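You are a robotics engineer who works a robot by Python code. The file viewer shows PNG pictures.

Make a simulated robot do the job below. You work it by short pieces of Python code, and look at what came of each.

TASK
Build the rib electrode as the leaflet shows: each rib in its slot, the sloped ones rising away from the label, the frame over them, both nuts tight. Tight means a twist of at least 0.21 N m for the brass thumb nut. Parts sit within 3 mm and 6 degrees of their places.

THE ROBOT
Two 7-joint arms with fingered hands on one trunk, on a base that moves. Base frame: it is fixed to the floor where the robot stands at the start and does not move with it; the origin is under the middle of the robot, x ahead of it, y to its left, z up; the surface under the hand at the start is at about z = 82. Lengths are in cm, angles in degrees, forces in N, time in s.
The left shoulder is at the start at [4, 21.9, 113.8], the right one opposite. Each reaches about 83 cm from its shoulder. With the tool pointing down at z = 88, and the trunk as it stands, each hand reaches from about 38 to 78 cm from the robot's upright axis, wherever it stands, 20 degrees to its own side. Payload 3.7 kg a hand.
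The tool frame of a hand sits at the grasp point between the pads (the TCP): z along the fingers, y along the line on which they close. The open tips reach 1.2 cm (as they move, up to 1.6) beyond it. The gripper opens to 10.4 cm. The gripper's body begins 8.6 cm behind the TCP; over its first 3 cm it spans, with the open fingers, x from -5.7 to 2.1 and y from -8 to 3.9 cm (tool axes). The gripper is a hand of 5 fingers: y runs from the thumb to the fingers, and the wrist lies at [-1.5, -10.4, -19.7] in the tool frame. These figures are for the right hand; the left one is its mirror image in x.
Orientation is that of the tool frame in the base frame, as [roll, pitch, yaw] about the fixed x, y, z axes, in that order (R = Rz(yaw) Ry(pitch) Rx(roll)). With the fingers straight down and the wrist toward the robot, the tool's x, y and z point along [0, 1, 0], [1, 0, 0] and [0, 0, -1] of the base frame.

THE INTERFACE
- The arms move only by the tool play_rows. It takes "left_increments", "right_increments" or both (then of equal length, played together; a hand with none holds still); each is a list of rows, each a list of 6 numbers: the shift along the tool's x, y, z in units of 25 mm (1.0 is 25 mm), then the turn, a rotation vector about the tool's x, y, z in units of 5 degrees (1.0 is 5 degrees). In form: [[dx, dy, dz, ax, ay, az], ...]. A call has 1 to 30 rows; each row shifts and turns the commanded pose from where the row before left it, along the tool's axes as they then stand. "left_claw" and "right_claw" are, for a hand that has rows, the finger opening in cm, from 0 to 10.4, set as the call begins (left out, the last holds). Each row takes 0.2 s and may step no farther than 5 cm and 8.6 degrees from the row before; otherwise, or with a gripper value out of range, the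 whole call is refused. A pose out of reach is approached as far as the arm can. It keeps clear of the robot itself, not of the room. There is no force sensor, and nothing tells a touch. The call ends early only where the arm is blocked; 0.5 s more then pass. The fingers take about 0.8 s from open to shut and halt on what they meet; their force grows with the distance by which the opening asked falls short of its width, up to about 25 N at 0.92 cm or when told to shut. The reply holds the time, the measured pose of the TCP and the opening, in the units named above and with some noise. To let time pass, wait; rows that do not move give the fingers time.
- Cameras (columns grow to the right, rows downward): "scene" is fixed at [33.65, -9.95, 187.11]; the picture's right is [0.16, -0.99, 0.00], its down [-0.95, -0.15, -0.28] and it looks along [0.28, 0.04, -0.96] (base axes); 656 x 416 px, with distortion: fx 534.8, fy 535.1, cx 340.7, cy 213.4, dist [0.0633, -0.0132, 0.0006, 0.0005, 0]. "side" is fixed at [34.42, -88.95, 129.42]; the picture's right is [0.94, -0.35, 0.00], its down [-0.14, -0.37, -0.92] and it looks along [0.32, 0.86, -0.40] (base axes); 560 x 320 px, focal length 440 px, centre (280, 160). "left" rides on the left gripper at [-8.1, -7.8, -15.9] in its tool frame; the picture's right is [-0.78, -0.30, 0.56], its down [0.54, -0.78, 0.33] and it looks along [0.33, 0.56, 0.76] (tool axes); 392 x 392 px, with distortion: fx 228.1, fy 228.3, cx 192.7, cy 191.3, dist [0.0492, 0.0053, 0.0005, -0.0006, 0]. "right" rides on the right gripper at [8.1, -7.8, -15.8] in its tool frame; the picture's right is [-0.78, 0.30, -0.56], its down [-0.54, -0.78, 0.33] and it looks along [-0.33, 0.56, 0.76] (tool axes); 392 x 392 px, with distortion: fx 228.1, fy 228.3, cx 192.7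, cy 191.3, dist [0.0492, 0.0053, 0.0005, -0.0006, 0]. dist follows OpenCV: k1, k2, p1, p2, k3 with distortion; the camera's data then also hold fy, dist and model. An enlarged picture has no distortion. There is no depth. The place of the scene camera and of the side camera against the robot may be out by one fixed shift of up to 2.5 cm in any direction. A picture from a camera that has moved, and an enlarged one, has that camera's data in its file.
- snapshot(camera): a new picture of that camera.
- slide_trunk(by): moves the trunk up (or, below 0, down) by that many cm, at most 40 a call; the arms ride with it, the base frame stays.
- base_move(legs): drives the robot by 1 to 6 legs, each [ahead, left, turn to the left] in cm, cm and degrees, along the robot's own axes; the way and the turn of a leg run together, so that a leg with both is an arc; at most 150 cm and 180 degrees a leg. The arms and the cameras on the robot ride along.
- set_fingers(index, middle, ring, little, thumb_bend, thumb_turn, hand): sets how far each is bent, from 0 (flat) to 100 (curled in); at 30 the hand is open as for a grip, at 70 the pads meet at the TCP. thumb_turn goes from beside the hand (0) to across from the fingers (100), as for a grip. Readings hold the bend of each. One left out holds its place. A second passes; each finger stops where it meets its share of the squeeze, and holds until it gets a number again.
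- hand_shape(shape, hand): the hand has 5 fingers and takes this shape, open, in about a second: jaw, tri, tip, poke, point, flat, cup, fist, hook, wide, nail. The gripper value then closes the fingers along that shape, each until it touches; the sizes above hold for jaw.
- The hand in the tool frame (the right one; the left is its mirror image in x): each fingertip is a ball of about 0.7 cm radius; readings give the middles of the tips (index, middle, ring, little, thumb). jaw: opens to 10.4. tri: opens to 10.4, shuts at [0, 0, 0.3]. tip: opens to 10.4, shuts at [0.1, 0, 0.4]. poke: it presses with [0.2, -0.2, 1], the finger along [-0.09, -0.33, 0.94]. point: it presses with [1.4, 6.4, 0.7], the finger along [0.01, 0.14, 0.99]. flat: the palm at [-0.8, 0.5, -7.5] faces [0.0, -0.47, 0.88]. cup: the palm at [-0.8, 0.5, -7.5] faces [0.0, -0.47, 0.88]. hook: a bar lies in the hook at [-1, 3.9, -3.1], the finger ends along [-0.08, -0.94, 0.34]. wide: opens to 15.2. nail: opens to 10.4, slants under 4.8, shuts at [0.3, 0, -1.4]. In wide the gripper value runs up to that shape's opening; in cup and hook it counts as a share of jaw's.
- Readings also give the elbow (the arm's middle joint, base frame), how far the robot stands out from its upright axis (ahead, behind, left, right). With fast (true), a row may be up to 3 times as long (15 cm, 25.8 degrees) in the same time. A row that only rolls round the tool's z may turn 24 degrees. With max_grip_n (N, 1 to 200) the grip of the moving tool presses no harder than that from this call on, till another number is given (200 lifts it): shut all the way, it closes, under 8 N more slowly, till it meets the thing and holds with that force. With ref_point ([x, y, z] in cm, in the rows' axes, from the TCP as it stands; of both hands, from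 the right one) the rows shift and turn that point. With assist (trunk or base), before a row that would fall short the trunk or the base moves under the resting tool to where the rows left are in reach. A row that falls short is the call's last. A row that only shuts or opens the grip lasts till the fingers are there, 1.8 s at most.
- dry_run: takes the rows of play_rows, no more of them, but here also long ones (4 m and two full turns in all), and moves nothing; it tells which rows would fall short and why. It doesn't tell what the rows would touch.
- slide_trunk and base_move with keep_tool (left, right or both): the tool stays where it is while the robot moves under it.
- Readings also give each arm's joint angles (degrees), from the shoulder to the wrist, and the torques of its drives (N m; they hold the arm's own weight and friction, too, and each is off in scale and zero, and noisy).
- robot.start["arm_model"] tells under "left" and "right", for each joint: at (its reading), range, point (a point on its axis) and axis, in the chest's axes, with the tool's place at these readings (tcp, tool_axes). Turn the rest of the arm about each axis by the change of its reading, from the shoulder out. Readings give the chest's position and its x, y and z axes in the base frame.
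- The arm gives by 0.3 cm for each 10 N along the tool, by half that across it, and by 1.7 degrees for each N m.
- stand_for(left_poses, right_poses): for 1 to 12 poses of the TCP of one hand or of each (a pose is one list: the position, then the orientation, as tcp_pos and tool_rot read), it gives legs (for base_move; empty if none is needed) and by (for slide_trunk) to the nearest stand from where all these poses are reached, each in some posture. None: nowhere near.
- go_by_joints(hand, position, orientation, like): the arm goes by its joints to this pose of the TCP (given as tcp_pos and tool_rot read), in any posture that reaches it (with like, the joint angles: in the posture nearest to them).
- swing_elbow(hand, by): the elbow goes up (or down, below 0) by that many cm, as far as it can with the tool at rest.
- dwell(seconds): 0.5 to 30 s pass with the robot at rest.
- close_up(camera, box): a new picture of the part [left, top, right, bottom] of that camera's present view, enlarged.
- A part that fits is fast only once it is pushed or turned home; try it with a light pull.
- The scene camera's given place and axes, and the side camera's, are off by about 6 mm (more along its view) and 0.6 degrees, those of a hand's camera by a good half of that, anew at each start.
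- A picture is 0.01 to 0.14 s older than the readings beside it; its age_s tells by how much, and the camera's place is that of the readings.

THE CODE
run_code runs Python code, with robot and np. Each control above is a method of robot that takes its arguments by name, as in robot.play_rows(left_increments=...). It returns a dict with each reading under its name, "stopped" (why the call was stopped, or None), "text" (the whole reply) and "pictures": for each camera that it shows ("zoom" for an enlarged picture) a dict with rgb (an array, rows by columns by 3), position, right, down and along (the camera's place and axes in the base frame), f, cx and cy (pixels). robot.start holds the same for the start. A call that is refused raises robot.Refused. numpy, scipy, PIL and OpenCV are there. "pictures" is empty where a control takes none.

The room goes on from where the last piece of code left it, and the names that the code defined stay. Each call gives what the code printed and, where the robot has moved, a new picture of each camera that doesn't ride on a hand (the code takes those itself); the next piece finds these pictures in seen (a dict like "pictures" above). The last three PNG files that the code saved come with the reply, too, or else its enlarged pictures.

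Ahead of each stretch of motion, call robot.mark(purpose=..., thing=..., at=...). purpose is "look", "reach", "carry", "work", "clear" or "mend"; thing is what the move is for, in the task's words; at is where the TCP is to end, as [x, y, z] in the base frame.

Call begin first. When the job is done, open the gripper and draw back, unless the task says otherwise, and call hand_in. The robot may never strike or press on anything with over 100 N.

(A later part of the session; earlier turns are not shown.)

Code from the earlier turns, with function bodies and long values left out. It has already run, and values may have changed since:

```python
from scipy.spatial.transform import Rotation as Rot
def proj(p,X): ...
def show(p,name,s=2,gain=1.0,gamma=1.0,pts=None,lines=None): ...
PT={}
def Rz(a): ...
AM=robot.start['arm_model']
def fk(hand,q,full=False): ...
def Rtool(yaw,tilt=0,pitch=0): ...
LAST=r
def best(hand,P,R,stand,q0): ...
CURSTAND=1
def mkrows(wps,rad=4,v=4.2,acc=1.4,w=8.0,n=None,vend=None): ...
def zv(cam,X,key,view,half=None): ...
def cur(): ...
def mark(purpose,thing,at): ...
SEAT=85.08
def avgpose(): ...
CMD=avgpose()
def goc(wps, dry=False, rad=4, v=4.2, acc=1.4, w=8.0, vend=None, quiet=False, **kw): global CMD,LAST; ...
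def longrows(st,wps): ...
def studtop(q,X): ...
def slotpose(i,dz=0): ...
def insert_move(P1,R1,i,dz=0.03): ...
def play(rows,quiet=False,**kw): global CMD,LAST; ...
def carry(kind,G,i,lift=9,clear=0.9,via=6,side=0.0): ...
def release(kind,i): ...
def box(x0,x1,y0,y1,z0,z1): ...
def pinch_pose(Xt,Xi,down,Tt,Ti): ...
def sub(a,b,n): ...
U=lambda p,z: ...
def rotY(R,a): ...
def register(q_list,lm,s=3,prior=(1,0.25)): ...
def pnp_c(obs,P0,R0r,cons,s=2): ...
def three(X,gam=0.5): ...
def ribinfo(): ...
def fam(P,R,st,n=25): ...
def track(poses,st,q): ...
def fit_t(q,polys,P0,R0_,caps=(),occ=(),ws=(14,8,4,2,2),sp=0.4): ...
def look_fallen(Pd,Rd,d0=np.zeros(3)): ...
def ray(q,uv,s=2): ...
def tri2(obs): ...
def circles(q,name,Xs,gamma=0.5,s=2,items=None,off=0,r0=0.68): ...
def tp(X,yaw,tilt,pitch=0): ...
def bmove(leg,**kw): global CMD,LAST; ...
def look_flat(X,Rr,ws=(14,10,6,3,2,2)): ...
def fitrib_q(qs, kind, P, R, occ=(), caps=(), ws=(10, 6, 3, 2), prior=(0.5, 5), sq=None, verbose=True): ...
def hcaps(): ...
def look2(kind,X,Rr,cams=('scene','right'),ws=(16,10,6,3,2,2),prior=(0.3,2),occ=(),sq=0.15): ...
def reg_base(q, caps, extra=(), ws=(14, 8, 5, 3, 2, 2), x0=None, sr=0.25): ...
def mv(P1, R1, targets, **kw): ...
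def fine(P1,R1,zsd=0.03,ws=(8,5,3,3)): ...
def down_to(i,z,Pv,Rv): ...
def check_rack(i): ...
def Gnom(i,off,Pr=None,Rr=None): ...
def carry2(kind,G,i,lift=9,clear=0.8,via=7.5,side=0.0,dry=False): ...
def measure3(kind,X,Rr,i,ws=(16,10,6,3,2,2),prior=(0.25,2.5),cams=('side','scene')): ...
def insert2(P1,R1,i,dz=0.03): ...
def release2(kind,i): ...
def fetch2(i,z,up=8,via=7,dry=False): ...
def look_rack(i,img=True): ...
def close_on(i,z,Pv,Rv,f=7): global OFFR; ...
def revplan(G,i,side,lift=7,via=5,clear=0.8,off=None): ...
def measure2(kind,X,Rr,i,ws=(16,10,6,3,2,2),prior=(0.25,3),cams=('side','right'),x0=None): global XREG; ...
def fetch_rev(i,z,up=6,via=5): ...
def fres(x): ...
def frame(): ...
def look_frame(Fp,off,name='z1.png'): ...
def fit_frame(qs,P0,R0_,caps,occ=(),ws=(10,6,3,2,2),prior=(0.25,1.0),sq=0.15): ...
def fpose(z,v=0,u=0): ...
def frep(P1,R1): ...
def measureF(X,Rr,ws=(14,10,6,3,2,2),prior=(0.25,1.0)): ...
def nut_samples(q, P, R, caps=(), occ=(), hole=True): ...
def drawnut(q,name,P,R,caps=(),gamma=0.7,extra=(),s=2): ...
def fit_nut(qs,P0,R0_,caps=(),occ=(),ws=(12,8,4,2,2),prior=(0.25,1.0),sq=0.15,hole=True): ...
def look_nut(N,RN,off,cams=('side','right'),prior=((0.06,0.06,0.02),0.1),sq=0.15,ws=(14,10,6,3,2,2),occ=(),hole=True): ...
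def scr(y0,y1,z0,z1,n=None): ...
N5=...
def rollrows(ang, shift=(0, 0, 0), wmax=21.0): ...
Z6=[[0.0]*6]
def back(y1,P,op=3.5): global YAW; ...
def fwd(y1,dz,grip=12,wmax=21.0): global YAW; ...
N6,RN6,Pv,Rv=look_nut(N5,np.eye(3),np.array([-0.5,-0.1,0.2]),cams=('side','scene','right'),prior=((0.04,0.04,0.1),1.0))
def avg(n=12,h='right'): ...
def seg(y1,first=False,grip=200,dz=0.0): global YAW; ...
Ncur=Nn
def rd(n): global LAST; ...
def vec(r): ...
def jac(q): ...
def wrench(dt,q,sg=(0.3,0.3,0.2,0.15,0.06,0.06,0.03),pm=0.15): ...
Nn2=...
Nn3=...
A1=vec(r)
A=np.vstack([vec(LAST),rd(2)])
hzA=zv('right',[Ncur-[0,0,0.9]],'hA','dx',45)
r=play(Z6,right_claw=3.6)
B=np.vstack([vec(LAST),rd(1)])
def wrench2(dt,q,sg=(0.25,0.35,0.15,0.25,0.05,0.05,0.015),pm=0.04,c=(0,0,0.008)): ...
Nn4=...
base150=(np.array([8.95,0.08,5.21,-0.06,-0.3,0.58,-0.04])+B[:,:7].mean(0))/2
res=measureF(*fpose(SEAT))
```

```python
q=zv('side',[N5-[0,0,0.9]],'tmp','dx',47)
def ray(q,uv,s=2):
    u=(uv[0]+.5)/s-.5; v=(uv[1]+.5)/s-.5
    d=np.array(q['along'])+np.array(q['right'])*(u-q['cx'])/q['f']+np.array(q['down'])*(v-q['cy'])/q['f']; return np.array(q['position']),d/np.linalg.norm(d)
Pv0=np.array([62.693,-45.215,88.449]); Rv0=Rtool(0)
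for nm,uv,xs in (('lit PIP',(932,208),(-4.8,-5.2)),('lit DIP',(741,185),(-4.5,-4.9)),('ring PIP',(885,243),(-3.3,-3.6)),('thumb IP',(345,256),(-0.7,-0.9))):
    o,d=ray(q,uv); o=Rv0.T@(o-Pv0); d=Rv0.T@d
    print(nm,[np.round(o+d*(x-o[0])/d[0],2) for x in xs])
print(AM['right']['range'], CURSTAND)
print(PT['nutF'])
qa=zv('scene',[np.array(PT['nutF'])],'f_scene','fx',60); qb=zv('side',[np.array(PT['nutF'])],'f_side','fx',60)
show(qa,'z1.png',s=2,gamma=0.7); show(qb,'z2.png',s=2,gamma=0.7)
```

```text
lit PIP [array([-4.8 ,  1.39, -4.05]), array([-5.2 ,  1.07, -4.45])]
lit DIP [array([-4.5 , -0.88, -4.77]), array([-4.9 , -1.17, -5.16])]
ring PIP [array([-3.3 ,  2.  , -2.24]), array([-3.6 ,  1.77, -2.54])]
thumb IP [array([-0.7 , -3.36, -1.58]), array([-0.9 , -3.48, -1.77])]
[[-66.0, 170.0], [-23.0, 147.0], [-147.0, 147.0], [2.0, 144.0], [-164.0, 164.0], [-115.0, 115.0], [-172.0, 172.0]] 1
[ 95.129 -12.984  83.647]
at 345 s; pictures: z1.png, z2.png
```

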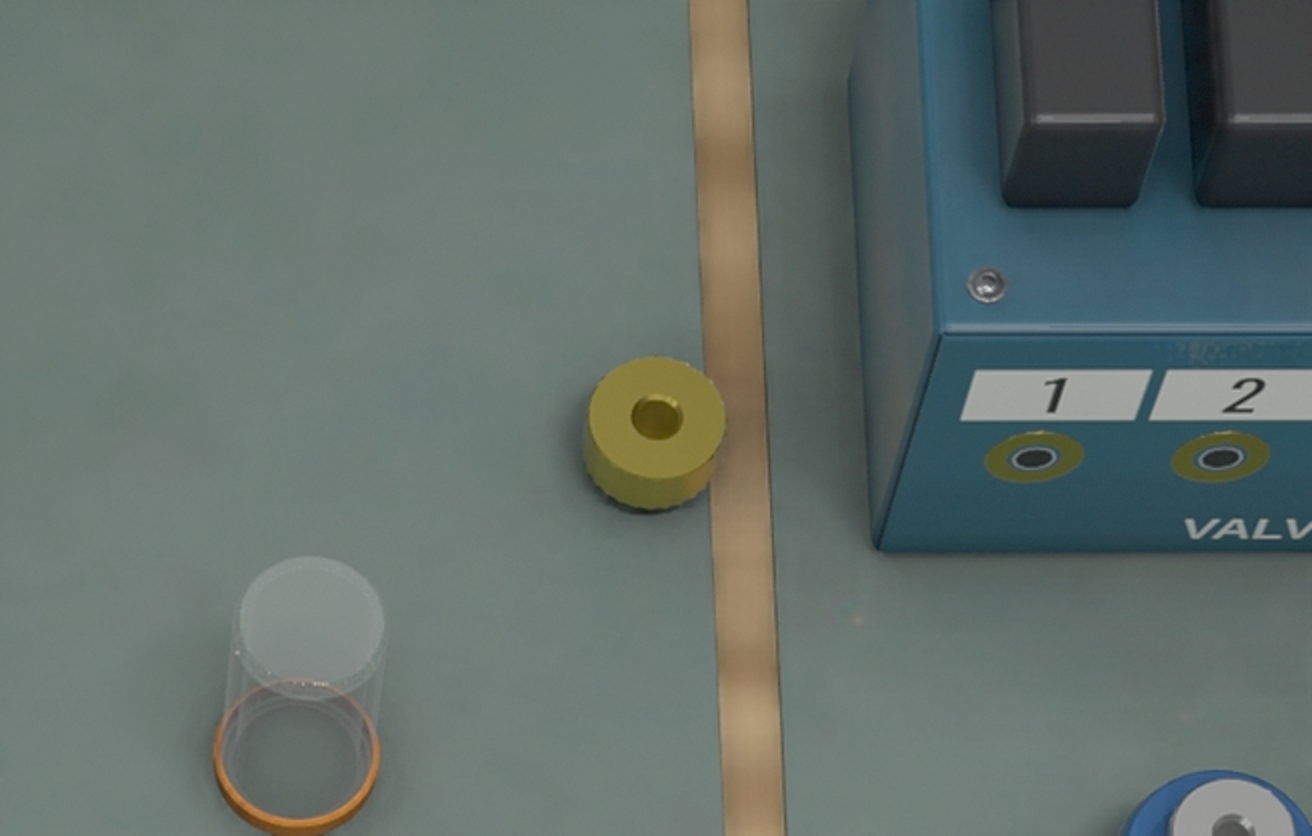

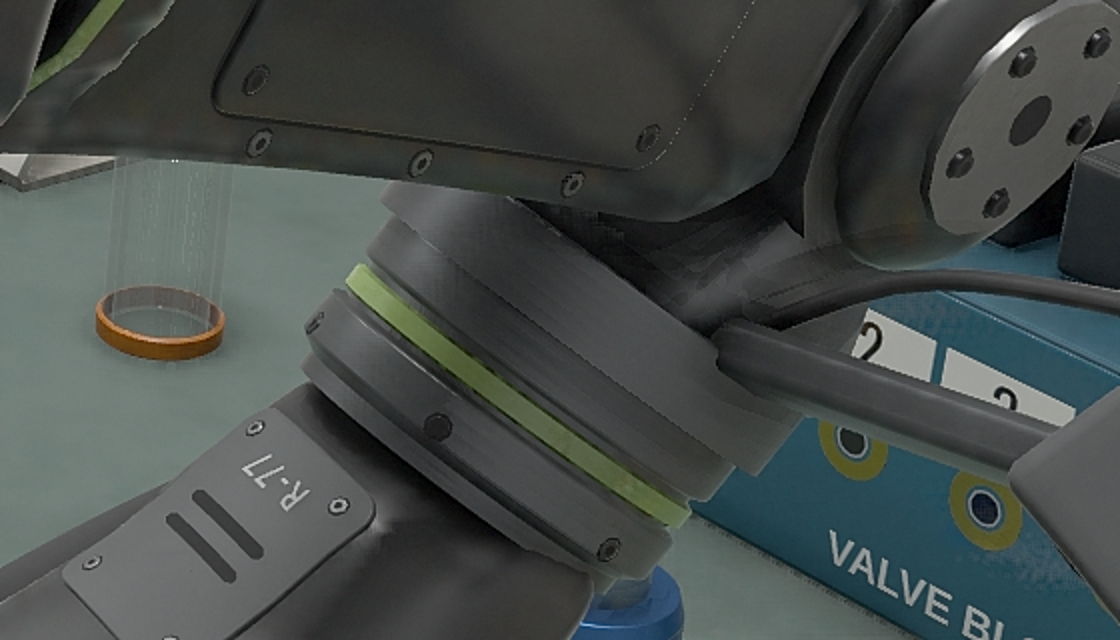

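```python
def tricaps(op=4.0):
    h=op/2+0.75; c=[]
    for x in (0.9,-0.9):
        c+=[((x,h,0.8),(x,h+0.7,-0.4),0.8),((x,h+0.7,-0.4),(x,h+1.9,-2.6),0.92),((x,h+1.9,-2.6),(x*1.1,3.5,-7),1.15)]
    c+=[((-2.7,1.9,-2.4),(-2.8,3,-6.8),1.0),((-2.7,1.9,-2.4),(-2.6,-0.7,-3.4),0.95),((-4.3,1.3,-4.1),(-4.7,2.3,-7.6),1.1),((-4.3,1.3,-4.1),(-4.0,-1.0,-4.9),1.0),((-4.2,2.3,-7.6),(-3.6,-3,-13),1.7)]
    c+=[((0,-h,0.7),(0,-h-0.9,-1.6),0.9),((0,-h-0.9,-1.6),(0,-4.6,-5.5),1.3),((0,-4.6,-5.8),(-1,-4,-9),2.4),((-1.5,-4,-11.5),(-1.5,-10.4,-19.7),4.3),((8.1,-7.8,-15.8),(1,-8,-17),2.5)]
    pts=[];rs=[]
    for a,b,r_ in c:
        for t in np.linspace(0,1,6): pts.append(np.array(a)*(1-t)+np.array(b)*t); rs.append(r_)
    return np.array(pts),np.array(rs)
HP,HR=tricaps()
def boxd(X,c0,ang,lo,hi):
    L=(X-np.array(c0))@Rz(ang); d=np.maximum(np.maximum(np.array(lo)-L,L-np.array(hi)),0); return np.linalg.norm(d,axis=1)
def clear_far(P,R):
    X=HP@R.T+P
    b=np.minimum(boxd(X,(93.95,-17.75,0),10.5,(0,-22,80),(12,0,90.1)),boxd(X,(96.7,-18.5,0),10.5,(0,-20,80),(8,0,93.1)))-HR
    cp=np.hypot(np.maximum(np.hypot(X[:,0]-87.5,X[:,1]+7)-1.7,0),np.maximum(X[:,2]-87.3,0))-HR
    return b.min(),cp.min(),(X[:,2]-HR).min()-81.84
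NF=np.array(PT['nutF']); GC=np.array([0,0,0.8])
stand=(21.17,-2.67,9.8,120.0); q0=np.array([100,60,-110,50,-100,60,-120.])
for yaw in (0,10,20,35,50):
  for tilt in (-10,-16,-22):
    for pit in (0,10):
        R=Rtool(yaw,tilt,pit); P=NF-[0,0,0.55]-R@GC
        q,e,m,j=best('right',P,R,stand,q0)
        print(yaw,tilt,pit,'clear',np.round(clear_far(P,R),2),'ik err %.2f margin %.0f j%d'%(e,m,j),np.round(q),'z',np.round(R[:,2],2))
```

```text
0 -10 0 clear [-0.19  2.22  0.3 ] ik err 0.00 margin 32 j4 [  78.   13. -103.   34. -119.   48. -133.] z [ 0.   -0.17 -0.98]
0 -10 10 clear [-0.44  3.12 -0.17] ik err 1.11 margin 6 j4 [  76.    1.  -98.    8. -104.   51. -157.] z [-0.17 -0.17 -0.97]
0 -16 0 clear [0.4  1.66 0.21] ik err 0.00 margin 27 j4 [  77.    9. -104.   29. -122.   51. -135.] z [ 0.   -0.28 -0.96]
0 -16 10 clear [ 0.17  2.58 -0.25] ik err 1.53 margin 6 j4 [  76.   -1. -101.    8. -109.   53. -154.] z [-0.17 -0.27 -0.95]
0 -22 0 clear [1.02 1.11 0.12] ik err 0.00 margin 18 j4 [  76.    3. -105.   20. -123.   53. -138.] z [ 0.   -0.37 -0.93]
0 -22 10 clear [ 0.76  2.06 -0.32] ik err 2.02 margin 6 j4 [  76.   -2. -103.    8. -114.   55. -151.] z [-0.17 -0.37 -0.91]
10 -10 0 clear [-0.02  2.79  0.3 ] ik err 0.00 margin 29 j7 [  80.   17. -108.   38. -112.   41. -143.] z [ 0.03 -0.17 -0.98]
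10 -10 10 clear [-0.08  3.43 -0.17] ik err 0.74 margin 2 j7 [  77.    2. -103.    8.  -93.   48. -170.] z [-0.14 -0.2  -0.97]
10 -16 0 clear [0.58 2.15 0.21] ik err 0.00 margin 31 j7 [  79.   14. -107.   37. -119.   45. -141.] z [ 0.05 -0.27 -0.96]
10 -16 10 clear [ 0.49  2.78 -0.25] ik err 0.86 margin 6 j4 [  77.    0. -104.    8. -101.   49. -166.] z [-0.12 -0.3  -0.95]
10 -22 0 clear [1.21 1.5  0.12] ik err 0.00 margin 33 j7 [  78.   11. -108.   35. -123.   48. -139.] z [ 0.07 -0.37 -0.93]
10 -22 10 clear [ 1.09  2.14 -0.32] ik err 1.08 margin 6 j4 [  76.   -2. -108.    8. -105.   51. -162.] z [-0.11 -0.39 -0.91]
20 -10 0 clear [0.25 3.47 0.3 ] ik err 0.00 margin 16 j7 [  82.   18. -116.   40.  -98.   33. -156.] z [ 0.06 -0.16 -0.98]
20 -10 10 clear [ 0.33  3.84 -0.17] ik err 0.92 margin 0 j7 [  79.   10. -109.   22.  -90.   45. -172.] z [-0.1  -0.22 -0.97]
20 -16 0 clear [0.84 2.8  0.21] ik err 0.00 margin 23 j7 [  82.   17. -115.   42. -110.   37. -149.] z [ 0.09 -0.26 -0.96]
20 -16 10 clear [ 0.9   3.13 -0.25] ik err 0.48 margin 0 j7 [  79.    5. -114.   17.  -90.   46. -172.] z [-0.07 -0.31 -0.95]
20 -22 0 clear [1.46 2.11 0.12] ik err 0.00 margin 27 j7 [  81.   15. -113.   42. -120.   41. -145.] z [ 0.13 -0.35 -0.93]
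20 -22 10 clear [ 1.49  2.41 -0.32] ik err 0.27 margin 0 j7 [  77.    0. -118.   10.  -91.   46. -172.] z [-0.04 -0.41 -0.91]
35 -10 0 clear [0.37 4.61 0.3 ] ik err 1.29 margin 0 j7 [  84.   22. -119.   46.  -90.   26. -172.] z [ 0.1  -0.14 -0.98]
35 -10 10 clear [ 0.8   4.6  -0.17] ik err 2.71 margin 0 j7 [  84.   17. -117.   40.  -90.   36. -172.] z [-0.04 -0.24 -0.97]
35 -16 0 clear [0.99 3.94 0.21] ik err 0.17 margin 0 j7 [  85.   19. -124.   44.  -90.   26. -172.] z [ 0.16 -0.23 -0.96]
35 -16 10 clear [ 1.43  3.86 -0.25] ik err 1.65 margin 0 j7 [  84.   14. -122.   38.  -90.   36. -172.] z [ 0.01 -0.32 -0.95]
35 -22 0 clear [1.63 3.27 0.12] ik err 0.00 margin 13 j7 [  85.   18. -125.   47. -105.   27. -159.] z [ 0.21 -0.31 -0.93]
35 -22 10 clear [ 2.07  3.1  -0.32] ik err 0.65 margin 0 j7 [  84.   11. -126.   34.  -90.   37. -172.] z [ 0.07 -0.4  -0.91]
50 -10 0 clear [0.56 5.79 0.3 ] ik err 4.05 margin 0 j7 [  89.   24. -133.   55.  -90.   13. -172.] z [ 0.13 -0.11 -0.98]
50 -10 10 clear [ 1.18  5.45 -0.17] ik err 5.03 margin 0 j7 [  89.   20. -130.   52.  -90.   25. -172.] z [ 0.02 -0.24 -0.97]
50 -16 0 clear [1.08 5.17 0.21] ik err 2.64 margin 0 j7 [  91.   21. -137.   54.  -90.   12. -172.] z [ 0.21 -0.18 -0.96]
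50 -16 10 clear [ 1.74  4.74 -0.25] ik err 3.62 margin 0 j7 [  90.   18. -135.   50.  -90.   24. -172.] z [ 0.1  -0.31 -0.95]
50 -22 0 clear [1.62 4.56 0.12] ik err 1.23 margin 0 j7 [  91.   19. -141.   53.  -90.   11. -172.] z [ 0.29 -0.24 -0.93]
50 -22 10 clear [ 2.03  4.03 -0.32] ik err 2.23 margin 0 j7 [  90.   15. -138.   49.  -90.   24. -172.] z [ 0.17 -0.37 -0.91]
at 345 s; pictures: none, as the robot has not moved
```

```python
RG=Rtool(22,-18,0); offF=np.array([-0.5,-0.15,0.05])
PG=NF-[0,0,0.55]-RG@GC-offF
HOV=PG+[0,0,3.2]
A0=CMD[0]+[0,0,5.5]; B0=PG+[-2.5,0.5,10.5]
ts=np.linspace(0,1,13)[1:]
rest=Rot.from_matrix((Rz(206)@CMD[1]).T@RG).as_rotvec()
wps=[(CMD[0]+[0,0,2.8],CMD[1])]
for t in ts:
    s=t**1.9; Pp=A0+(B0-A0)*s; Pp[2]=A0[2]+(B0[2]-A0[2])*t+2.2*np.sin(np.pi*min(1,t*1.0))**0.7
    wps.append((Pp,Rz(206*t)@CMD[1]@Rot.from_rotvec(rest*s).as_matrix()))
wps+=[(HOV+[0,0,3],RG),(HOV,RG)]
for Pp,Rr in wps: print(Pp,np.round(clear_far(Pp+offF,Rr),1))
print(robot.dry_run(right_increments=longrows(CMD,wps))['text'][:400])
print(len(mkrows([CMD]+wps,rad=2)))
```

```text
[ 63.644 -45.263  90.693] [27.8 39.   7.3]
[ 63.906 -44.968  94.323] [29.6 39.4 10.9]
[ 64.621 -44.161  94.9  ] [29.3 38.1 11.5]
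[ 65.754 -42.883  95.348] [27.5 36.3 11.9]
[ 67.289 -41.151  95.687] [25.9 34.2 12.3]
[ 69.214 -38.98   95.921] [24.7 32.  12.5]
[ 71.52  -36.379  96.05 ] [23.7 28.8 12.6]
[ 74.199 -33.355  96.074] [20.9 25.8 12.6]
[ 77.248 -29.916  95.992] [16.5 23.4 12.5]
[ 80.66  -26.067  95.805] [12.3 19.4 12.3]
[ 84.431 -21.813  95.509] [ 8.1 14.3 11.9]
[ 88.557 -17.157  95.085] [ 4.5  9.9 11.5]
[ 93.036 -12.105  94.308] [ 5.6  7.4 10.7]
[ 95.536 -12.605  90.008] [3.  6.1 6.4]
[ 95.536 -12.605  87.008] [2.  4.6 3.4]
every row is in reach
right fingertips at the last pose, as now bent (base frame): [[97.2, -11.1, 86.1], [97.9, -12.7, 86.7], [94.8, -13.6, 92.8], [95.0, -14.5, 93.9], [92.8, -13.8, 86.5]]
31
at 345 s; pictures: scene, side
```

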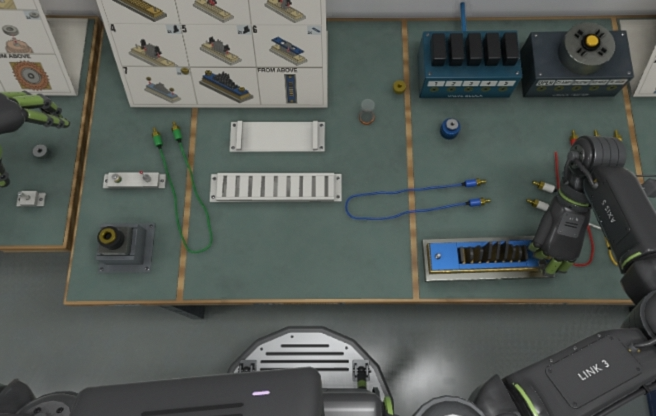

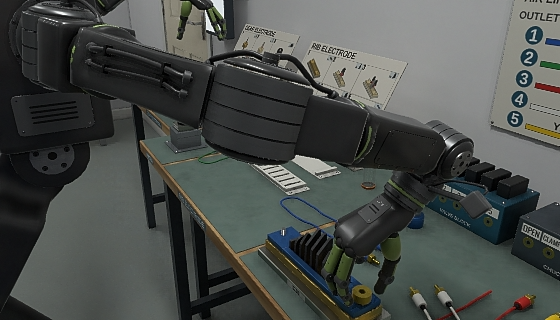

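```python
mark('reach','brass thumb nut',PG)
r=goc(wps,rad=2,w=8.45,right_claw=4.1,max_grip_n=8)
NF1,RF1,Pv,Rv=look_nut(NF,np.eye(3),offF,cams=('side','scene','right'),prior=((0.05,0.05,0.02),0.1),sq=0.3,ws=(22,14,10,6,3,2,2))
print(NF1,Pv)
```

```text
t 352.1 stopped None | pos [95.22, -12.72, 86.88] rot [-179.5, 18.5, 112.1] w 4.11 tri [55.0, 55.0, 95.0, 96.0, 54.0, 100.0]
 tips [0.92, 2.64, 0.34] [-0.03, -2.78, 0.3] mid [-0.98, 2.63, 0.38] q [85.2, 19.3, -114.1, 47.7, -113.2, 40.3, -148.6] elbow [60.58, -27.24, 116.96]
 tau [18.65, -0.42, 3.87, -2.14, -0.47, -0.41, 0.03] base [21.17, -2.67, 9.8] chest [21.42, -2.37, 120.07]
30 rows; cam-cmd [-0.536 -0.045 -0.06 ] read-cmd [-0.316 -0.115 -0.128] [-0.642  0.252 -0.057]
nut n [106, 95] med 0.28 d [-0.006 -0.038 -0.012  0.004  0.001  0.279 -0.056  0.03 ] sd [0.025 0.028 0.016 0.099 0.099]
vis-cmd [-0.779 -0.094  0.02 ] nut top in tool [0.665 0.244 3.354] axis in tool [-0.318 -0.008 -0.948] balls [array([ 0.29,  2.43, -2.59]), array([-1.61,  2.42, -2.55]), array([-0.66, -2.99, -2.63])]
[ 95.123 -13.022  83.634] [ 94.757 -12.699  87.028]
at 352 s; pictures: scene, side, z1.png, z2.png, z3.png
```

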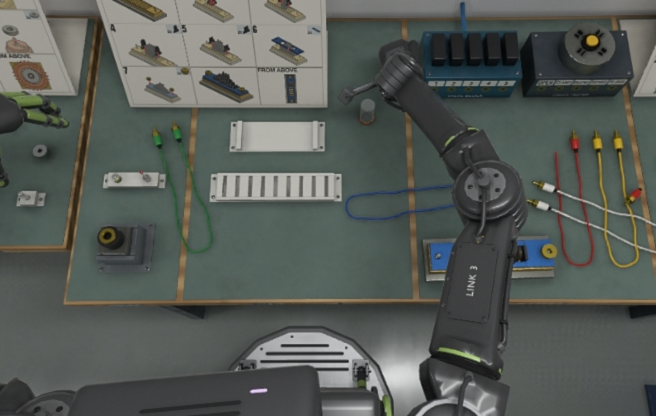

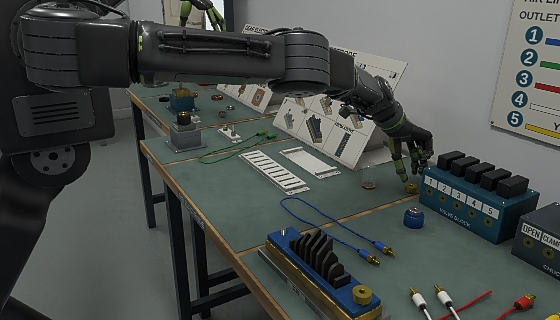

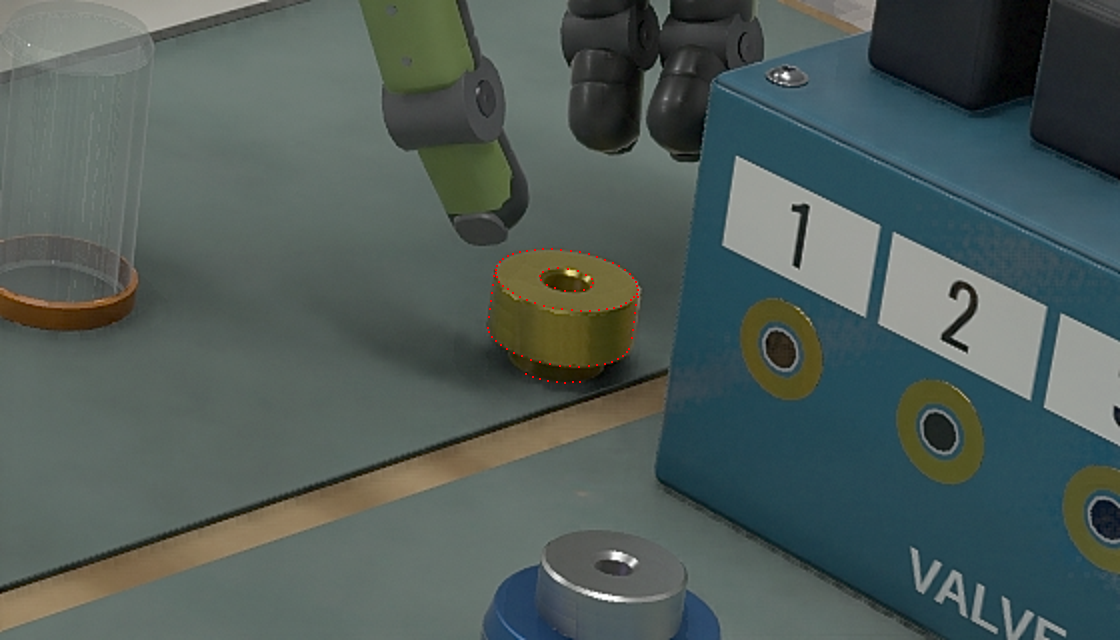

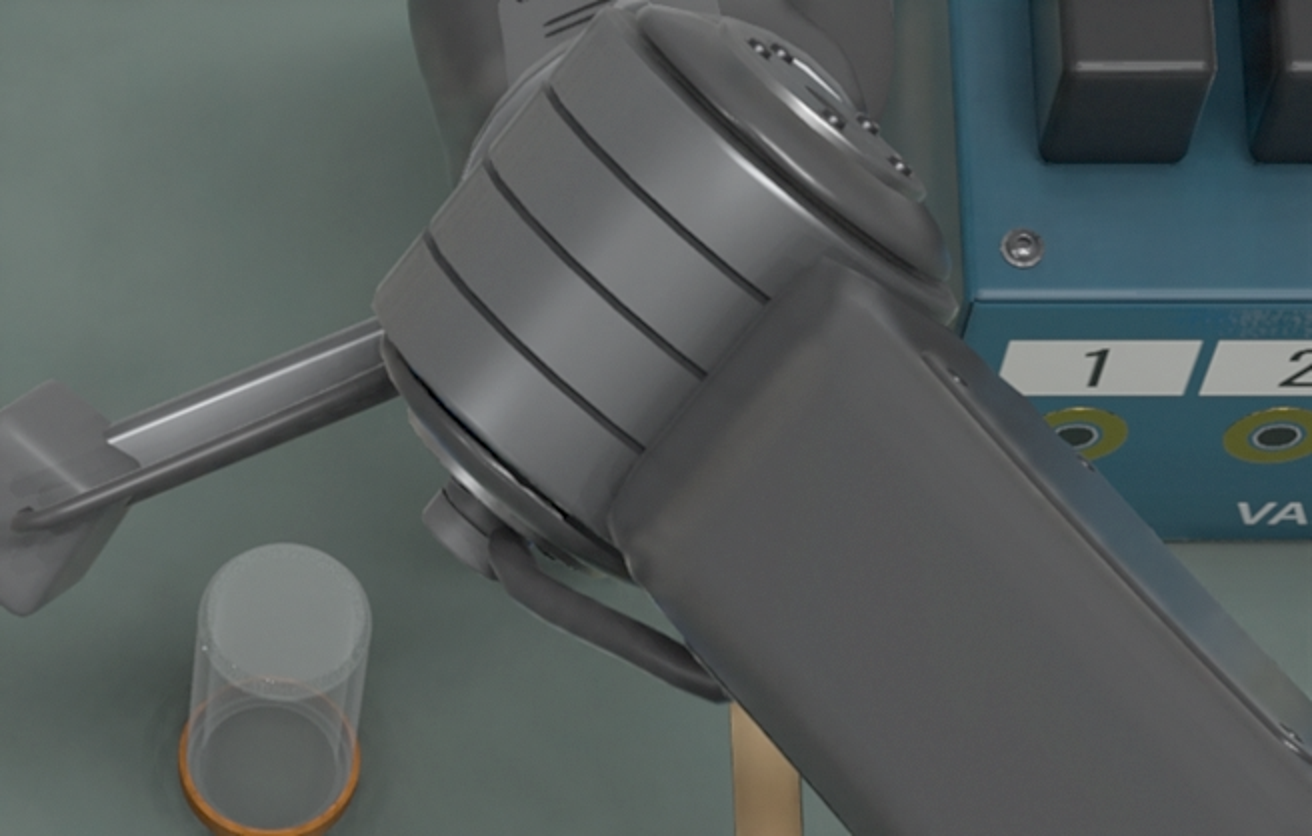

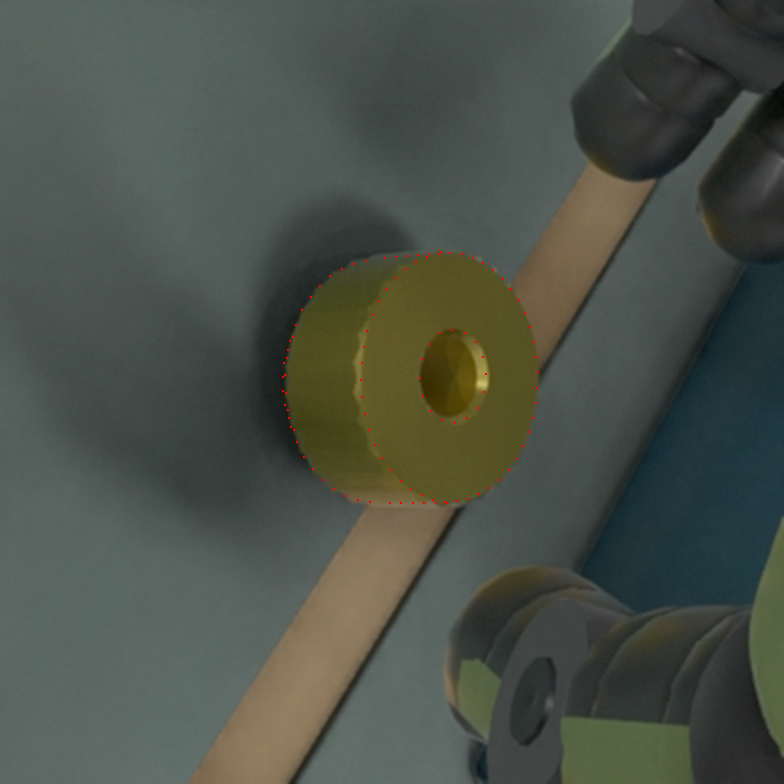

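```python
def ballview(Pv,Rv,name,cam='side',X=None,half=47):
    t=np.array(LAST['right_fingertips']); q=zv(cam,[Pv if X is None else X],'tmpb','dx',half); L=[]
    for k in (0,1,4):
        c=Pv+Rv@(t[k]+[0.03,0.03,0.42]); d=c-np.array(q['position']); d/=np.linalg.norm(d); e1=np.cross(d,[0,0,1]); e1/=np.linalg.norm(e1); e2=np.cross(d,e1)
        L.append(proj(q,np.array([c+0.68*(np.cos(a)*e1+np.sin(a)*e2) for a in np.linspace(0,2*np.pi,40)])))
    show(q,name,s=2,gamma=0.7,lines=L)
ballview(Pv,Rv,'z1.png')
offF=Pv-CMD[0]; PG=NF1-[0,0,0.53]-Rv@GC-offF; print(PG-CMD[0],clear_far(PG+offF,Rv))
```

```text
[ 0.276 -0.085 -3.165] (np.float64(1.1320450565321103), np.float64(2.690524176841318), np.float64(0.15737666611680368))
at 352 s; pictures: z1.png
```

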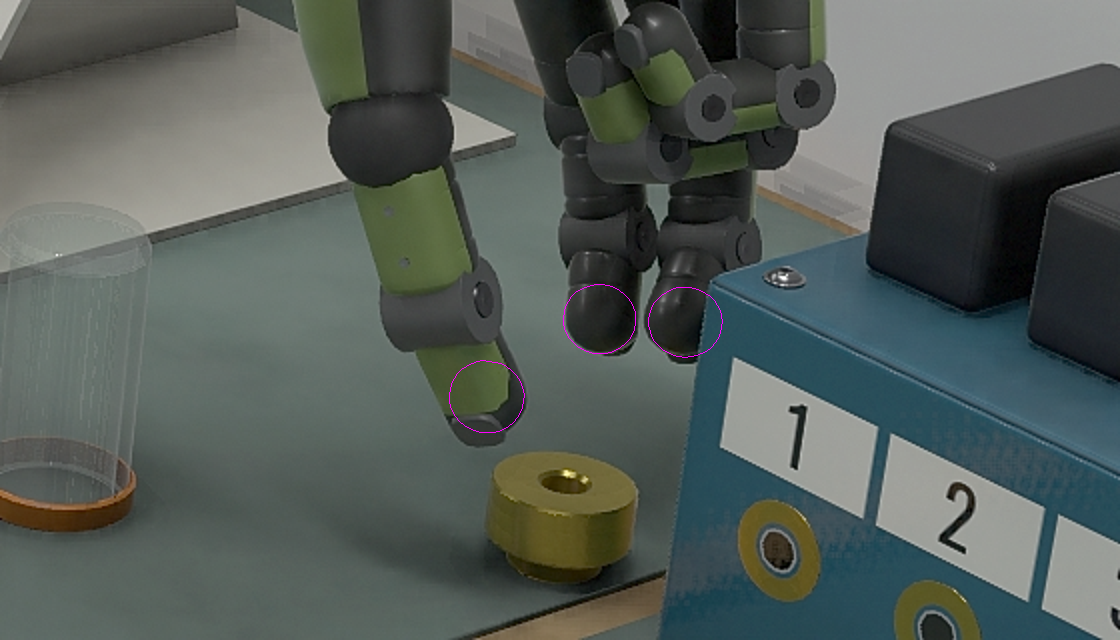

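```python
mark('reach','brass thumb nut',PG)
r=goc([(PG+[0,0,1.8],RG),(PG,RG)],v=1.2,acc=0.5,rad=0.8)
NF2,RF2,Pv,Rv=look_nut(NF1,np.eye(3),offF,cams=('side','right'),prior=((0.02,0.02,0.02),0.1),sq=0.15)
t=np.array(LAST['right_fingertips'])
for k in (0,1,4): print('ball rel nut top (yaw axes)',Rz(22).T@(Pv+Rv@(t[k]+[0.03,0.03,0.42])-NF2))
ballview(Pv,Rv,'z3.png')
```

```text
t 353.3 stopped None | pos [95.49, -12.92, 83.53] rot [-179.5, 18.5, 112.1] w 4.11 tri [55.0, 55.0, 95.0, 96.0, 54.0, 100.0]
 tips [0.92, 2.64, 0.34] [-0.03, -2.78, 0.3] mid [-0.98, 2.63, 0.38] q [80.8, 16.4, -113.8, 40.8, -112.4, 36.9, -150.8] elbow [60.13, -25.64, 114.47]
 tau [18.62, -0.89, 3.44, -2.55, -0.45, -0.58, 0.03] base [21.17, -2.67, 9.8] chest [21.42, -2.37, 120.07]
5 rows; cam-cmd [-0.522  0.06  -0.221] read-cmd [-0.322 -0.23  -0.313] [-0.642  0.252 -0.057]
nut n [77, 90] med 0.21 d [ 0.004 -0.005 -0.002 -0.001 -0.002 -0.01  -0.025  0.028] sd [0.017 0.017 0.013 0.099 0.098]
vis-cmd [-0.77  -0.069 -0.008] nut top in tool [-0.201 -0.022  0.282] axis in tool [-0.318 -0.007 -0.948] balls [array([1.15, 2.69, 0.48]), array([-0.75,  2.68,  0.52]), array([ 0.2 , -2.73,  0.44])]
ball rel nut top (yaw axes) [ 2.686  0.939 -0.838]
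ball rel nut top (yaw axes) [ 2.68  -0.875 -0.272]
ball rel nut top (yaw axes) [-2.732  0.052 -0.461]
at 353 s; pictures: scene, side, z1.png, z2.png, z3.png
```

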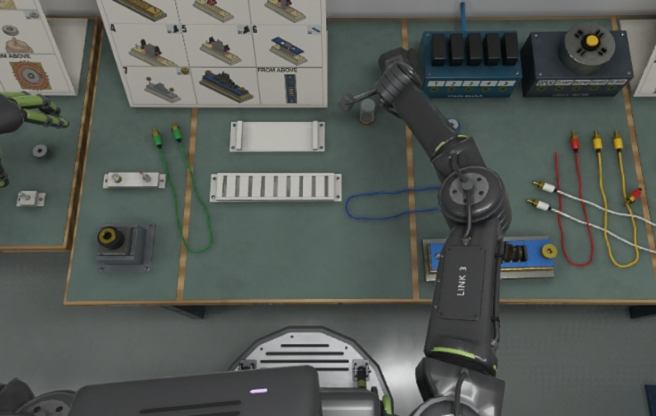

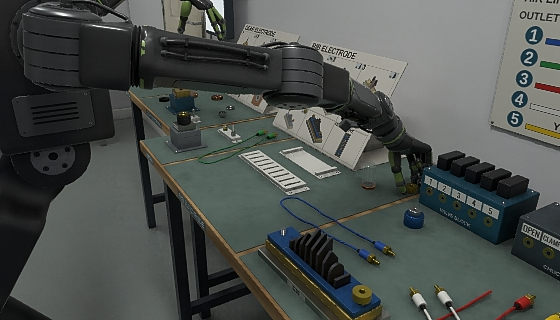

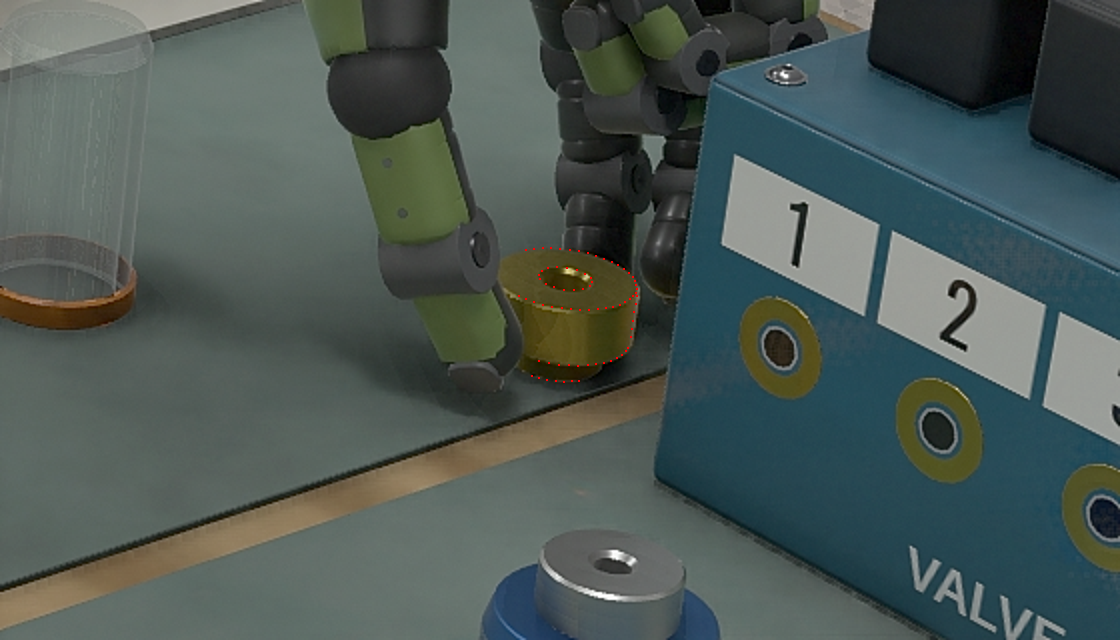

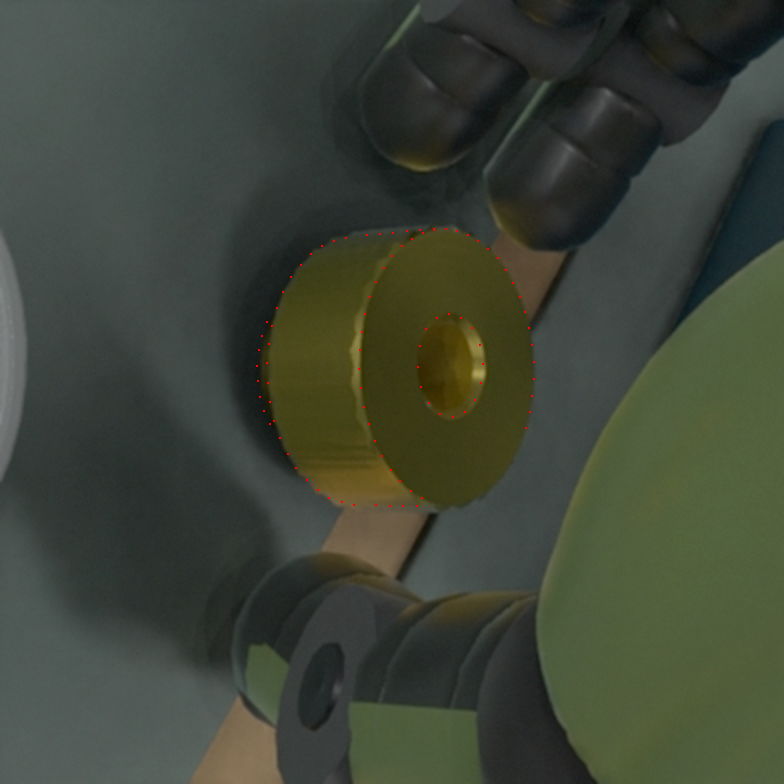

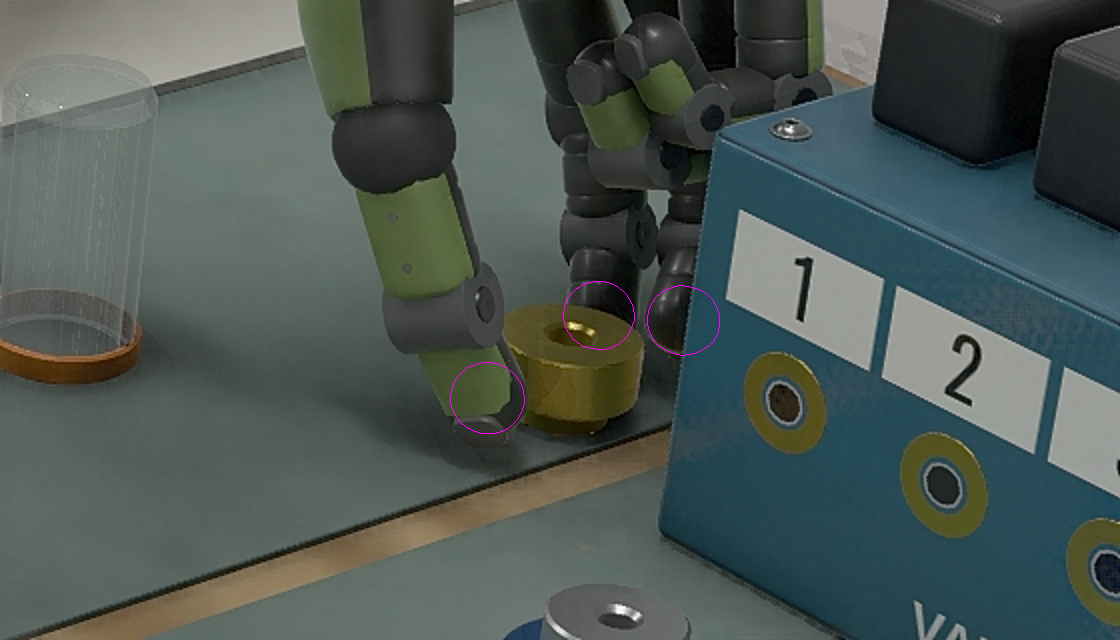

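```python
r=play(Z6+Z6,right_claw=0,max_grip_n=8)
NF3,RF3,Pv,Rv=look_nut(NF2,np.eye(3),offF,cams=('side','right'),prior=((0.1,0.1,0.05),2.0),sq=0.06)
print(NF3,RF3[:,2])
t=np.array(LAST['right_fingertips'])
for k in (0,1,4): print('ball rel nut top (yaw axes)',Rz(22).T@(Pv+Rv@(t[k]+[0.03,0.03,0.42])-NF3))
```

```text
t 354.8 stopped None | pos [95.4, -12.74, 83.74] rot [-179.5, 18.5, 112.1] w 2.28 tri [62.0, 62.0, 97.0, 98.0, 61.0, 100.0]
 tips [0.99, 1.78, 0.43] [0.03, -1.93, 0.23] mid [-0.94, 1.63, 0.38] q [80.9, 16.4, -113.8, 40.8, -112.5, 36.9, -150.8] elbow [59.97, -25.38, 114.52]
 tau [18.14, -0.13, 3.69, -2.35, -0.36, -0.6, 0.03] base [21.17, -2.67, 9.8] chest [21.41, -2.37, 120.07]
nut n [67, 70] med 0.33 d [-0.021 -0.046 -0.002 -0.079 -0.057 -0.027 -0.013 -0.022] sd [0.036 0.037 0.024 0.633 0.66 ]
vis-cmd [-0.752 -0.081  0.042] nut top in tool [-0.201 -0.07   0.336] axis in tool [-0.317 -0.007 -0.948] balls [array([1.22, 1.88, 0.51]), array([-0.71,  1.73,  0.46]), array([ 0.26, -1.83,  0.31])]
[ 95.106 -13.073  83.63 ] [-0.001  0.001  1.   ]
ball rel nut top (yaw axes) [ 1.874  0.994 -0.887]
ball rel nut top (yaw axes) [ 1.728 -0.82  -0.225]
ball rel nut top (yaw axes) [-1.833  0.147 -0.37 ]
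at 355 s; pictures: scene, side, z1.png, z2.png
```

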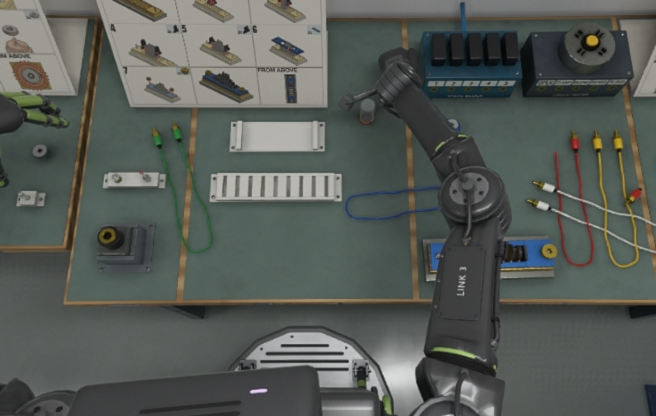

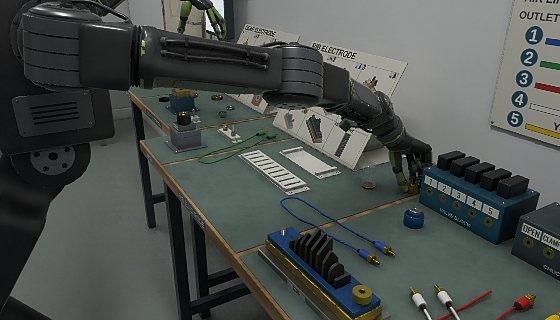

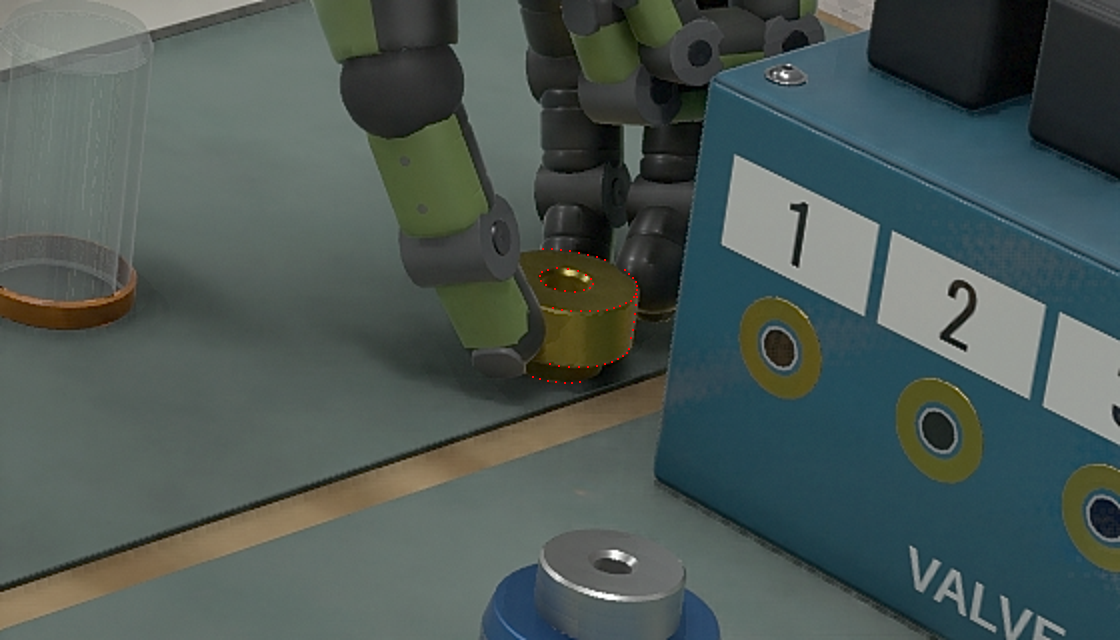

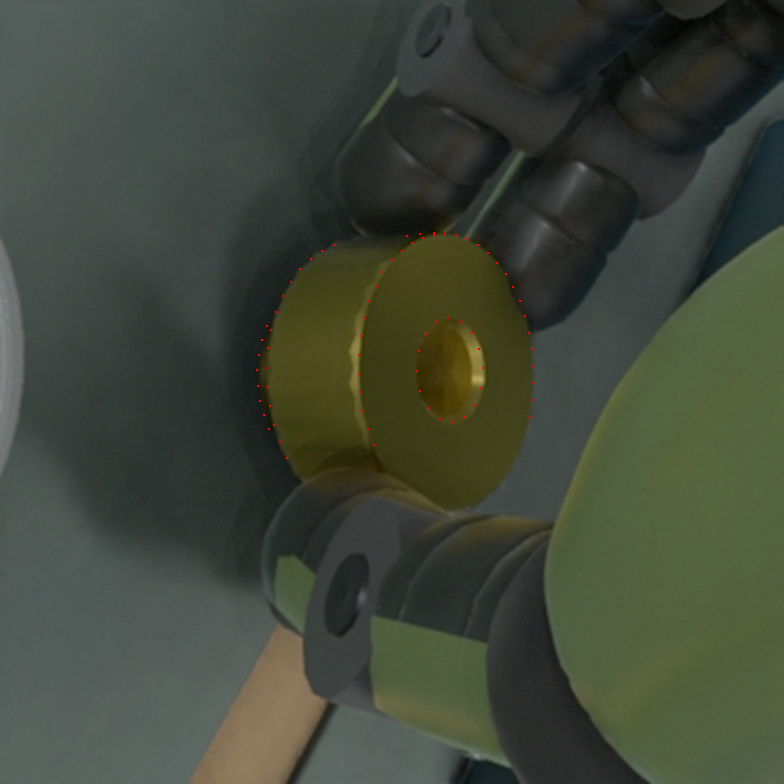

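```python
GN2=Rv.T@(NF3-Pv); AN2=Rv.T@RF3
SL=np.array(PT['studL'])
for tilt in (0,-18):
    q0=np.array([90,100,-113,118,-122,40,-140.])
    for yaw in (10,0,-10,-20,-30,-60,-100,-150,-200,-230,-250):
        R=Rtool(yaw,tilt,0); P=SL+[0.6,0.1,1.2]
        q,e,m,j=best('right',P,R,stand,q0); q0=q
        print(tilt,yaw,'err %.2f margin %.0f j%d'%(e,m,j),np.round(q))
mark('carry','brass thumb nut',SL+[0.5,0.1,1.3])
r=goc([(CMD[0]+[-0.3,0.2,4.5],RG)],v=1.5,acc=0.6)
P_,R_=cur()
NF4,RF4,Pv,Rv=look_nut(CMD[0]+offF+Rv@GN2,Rv@AN2,offF,cams=('side','right'),prior=((0.1,0.1,0.1),3.0),sq=0.06)
print(NF4,RF4[:,2])
```

```text
0 10 err 0.00 margin 3 j4 [  34.   85.  -64.  141. -153.   60. -107.]
0 0 err 0.00 margin 1 j4 [  15.   78.  -43.  143. -155.   73. -102.]
0 -10 err 0.00 margin 1 j4 [  47.   77.  -77.  143. -156.   81.  -86.]
0 -20 err 0.00 margin 1 j4 [  87.   70. -119.  143. -153.   85.  -66.]
0 -30 err 0.00 margin 2 j4 [  89.   65. -121.  142. -147.   92.  -54.]
0 -60 err 0.00 margin 10 j4 [  98.   50. -128.  134. -123.   99.  -21.]
0 -100 err 0.00 margin 18 j6 [ 100.   43. -127.  120.  -95.   97.    6.]
0 -150 err 0.00 margin 21 j6 [  97.   47. -123.  104.  -71.   94.   31.]
0 -200 err 0.00 margin 30 j6 [  89.   60. -111.   99.  -59.   85.   62.]
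0 -230 err 0.00 margin 41 j4 [  82.   70. -102.  103.  -59.   73.   82.]
0 -250 err 0.00 margin 35 j4 [ 72.  77. -92. 109. -62.  63.  98.]
-18 10 err 0.00 margin 0 j4 [  89.   68. -124.  144. -159.   84.  -96.]
-18 0 err 0.00 margin 2 j4 [  91.   62. -125.  142. -153.   91.  -84.]
-18 -10 err 0.00 margin 4 j4 [  92.   57. -125.  140. -146.   96.  -74.]
-18 -20 err 0.00 margin 7 j4 [  95.   51. -127.  137. -137.   99.  -63.]
-18 -30 err 0.00 margin 10 j4 [  98.   47. -129.  134. -128.   99.  -54.]
-18 -60 err 0.00 margin 16 j6 [ 101.   41. -129.  122. -105.   99.  -34.]
-18 -100 err 0.00 margin 17 j6 [ 100.   41. -128.  107.  -81.   98.  -15.]
-18 -150 err 0.00 margin 21 j6 [  96.   52. -121.   97.  -62.   94.   11.]
-18 -200 err 0.00 margin 37 j6 [  83.   70. -104.  102.  -55.   78.   45.]
-18 -230 err 0.00 margin 33 j4 [ 67.  81. -88. 111. -58.  61.  68.]
-18 -250 err 0.00 margin 25 j4 [ 51.  87. -74. 119. -65.  46.  86.]
t 356.2 stopped None | pos [95.18, -12.63, 88.12] rot [-179.7, 18.6, 112.1] w 2.23 tri [63.0, 62.0, 100.0, 100.0, 61.0, 100.0]
 tips [0.88, 1.69, 0.27] [0.04, -1.85, 0.26] mid [-0.94, 1.63, 0.38] q [86.6, 19.8, -113.7, 49.0, -112.8, 41.6, -148.9] elbow [60.31, -27.32, 117.29]
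 tau [18.93, -0.49, 4.69, -2.55, -0.37, -0.45, -0.07] base [21.17, -2.67, 9.8] chest [21.42, -2.38, 120.07]
5 rows; cam-cmd [-0.447 -0.08   0.046] read-cmd [-0.332 -0.14  -0.223] [-0.663  0.039  0.006]
nut n [69, 64] med 0.3 d [ 0.092 -0.018  0.021 -0.882 -0.25  -0.027  0.014 -0.043] sd [0.037 0.04  0.025 0.684 0.73 ]
vis-cmd [-0.752 -0.108  0.063] nut top in tool [-0.221 -0.011  0.366] axis in tool [-0.302 -0.004 -0.953] balls [array([1.13, 1.73, 0.32]), array([-0.69,  1.67,  0.43]), array([ 0.29, -1.81,  0.31])]
[ 94.87  -12.904  88.129] [-0.005  0.017  1.   ]
at 356 s; pictures: scene, side, z1.png, z2.png
```

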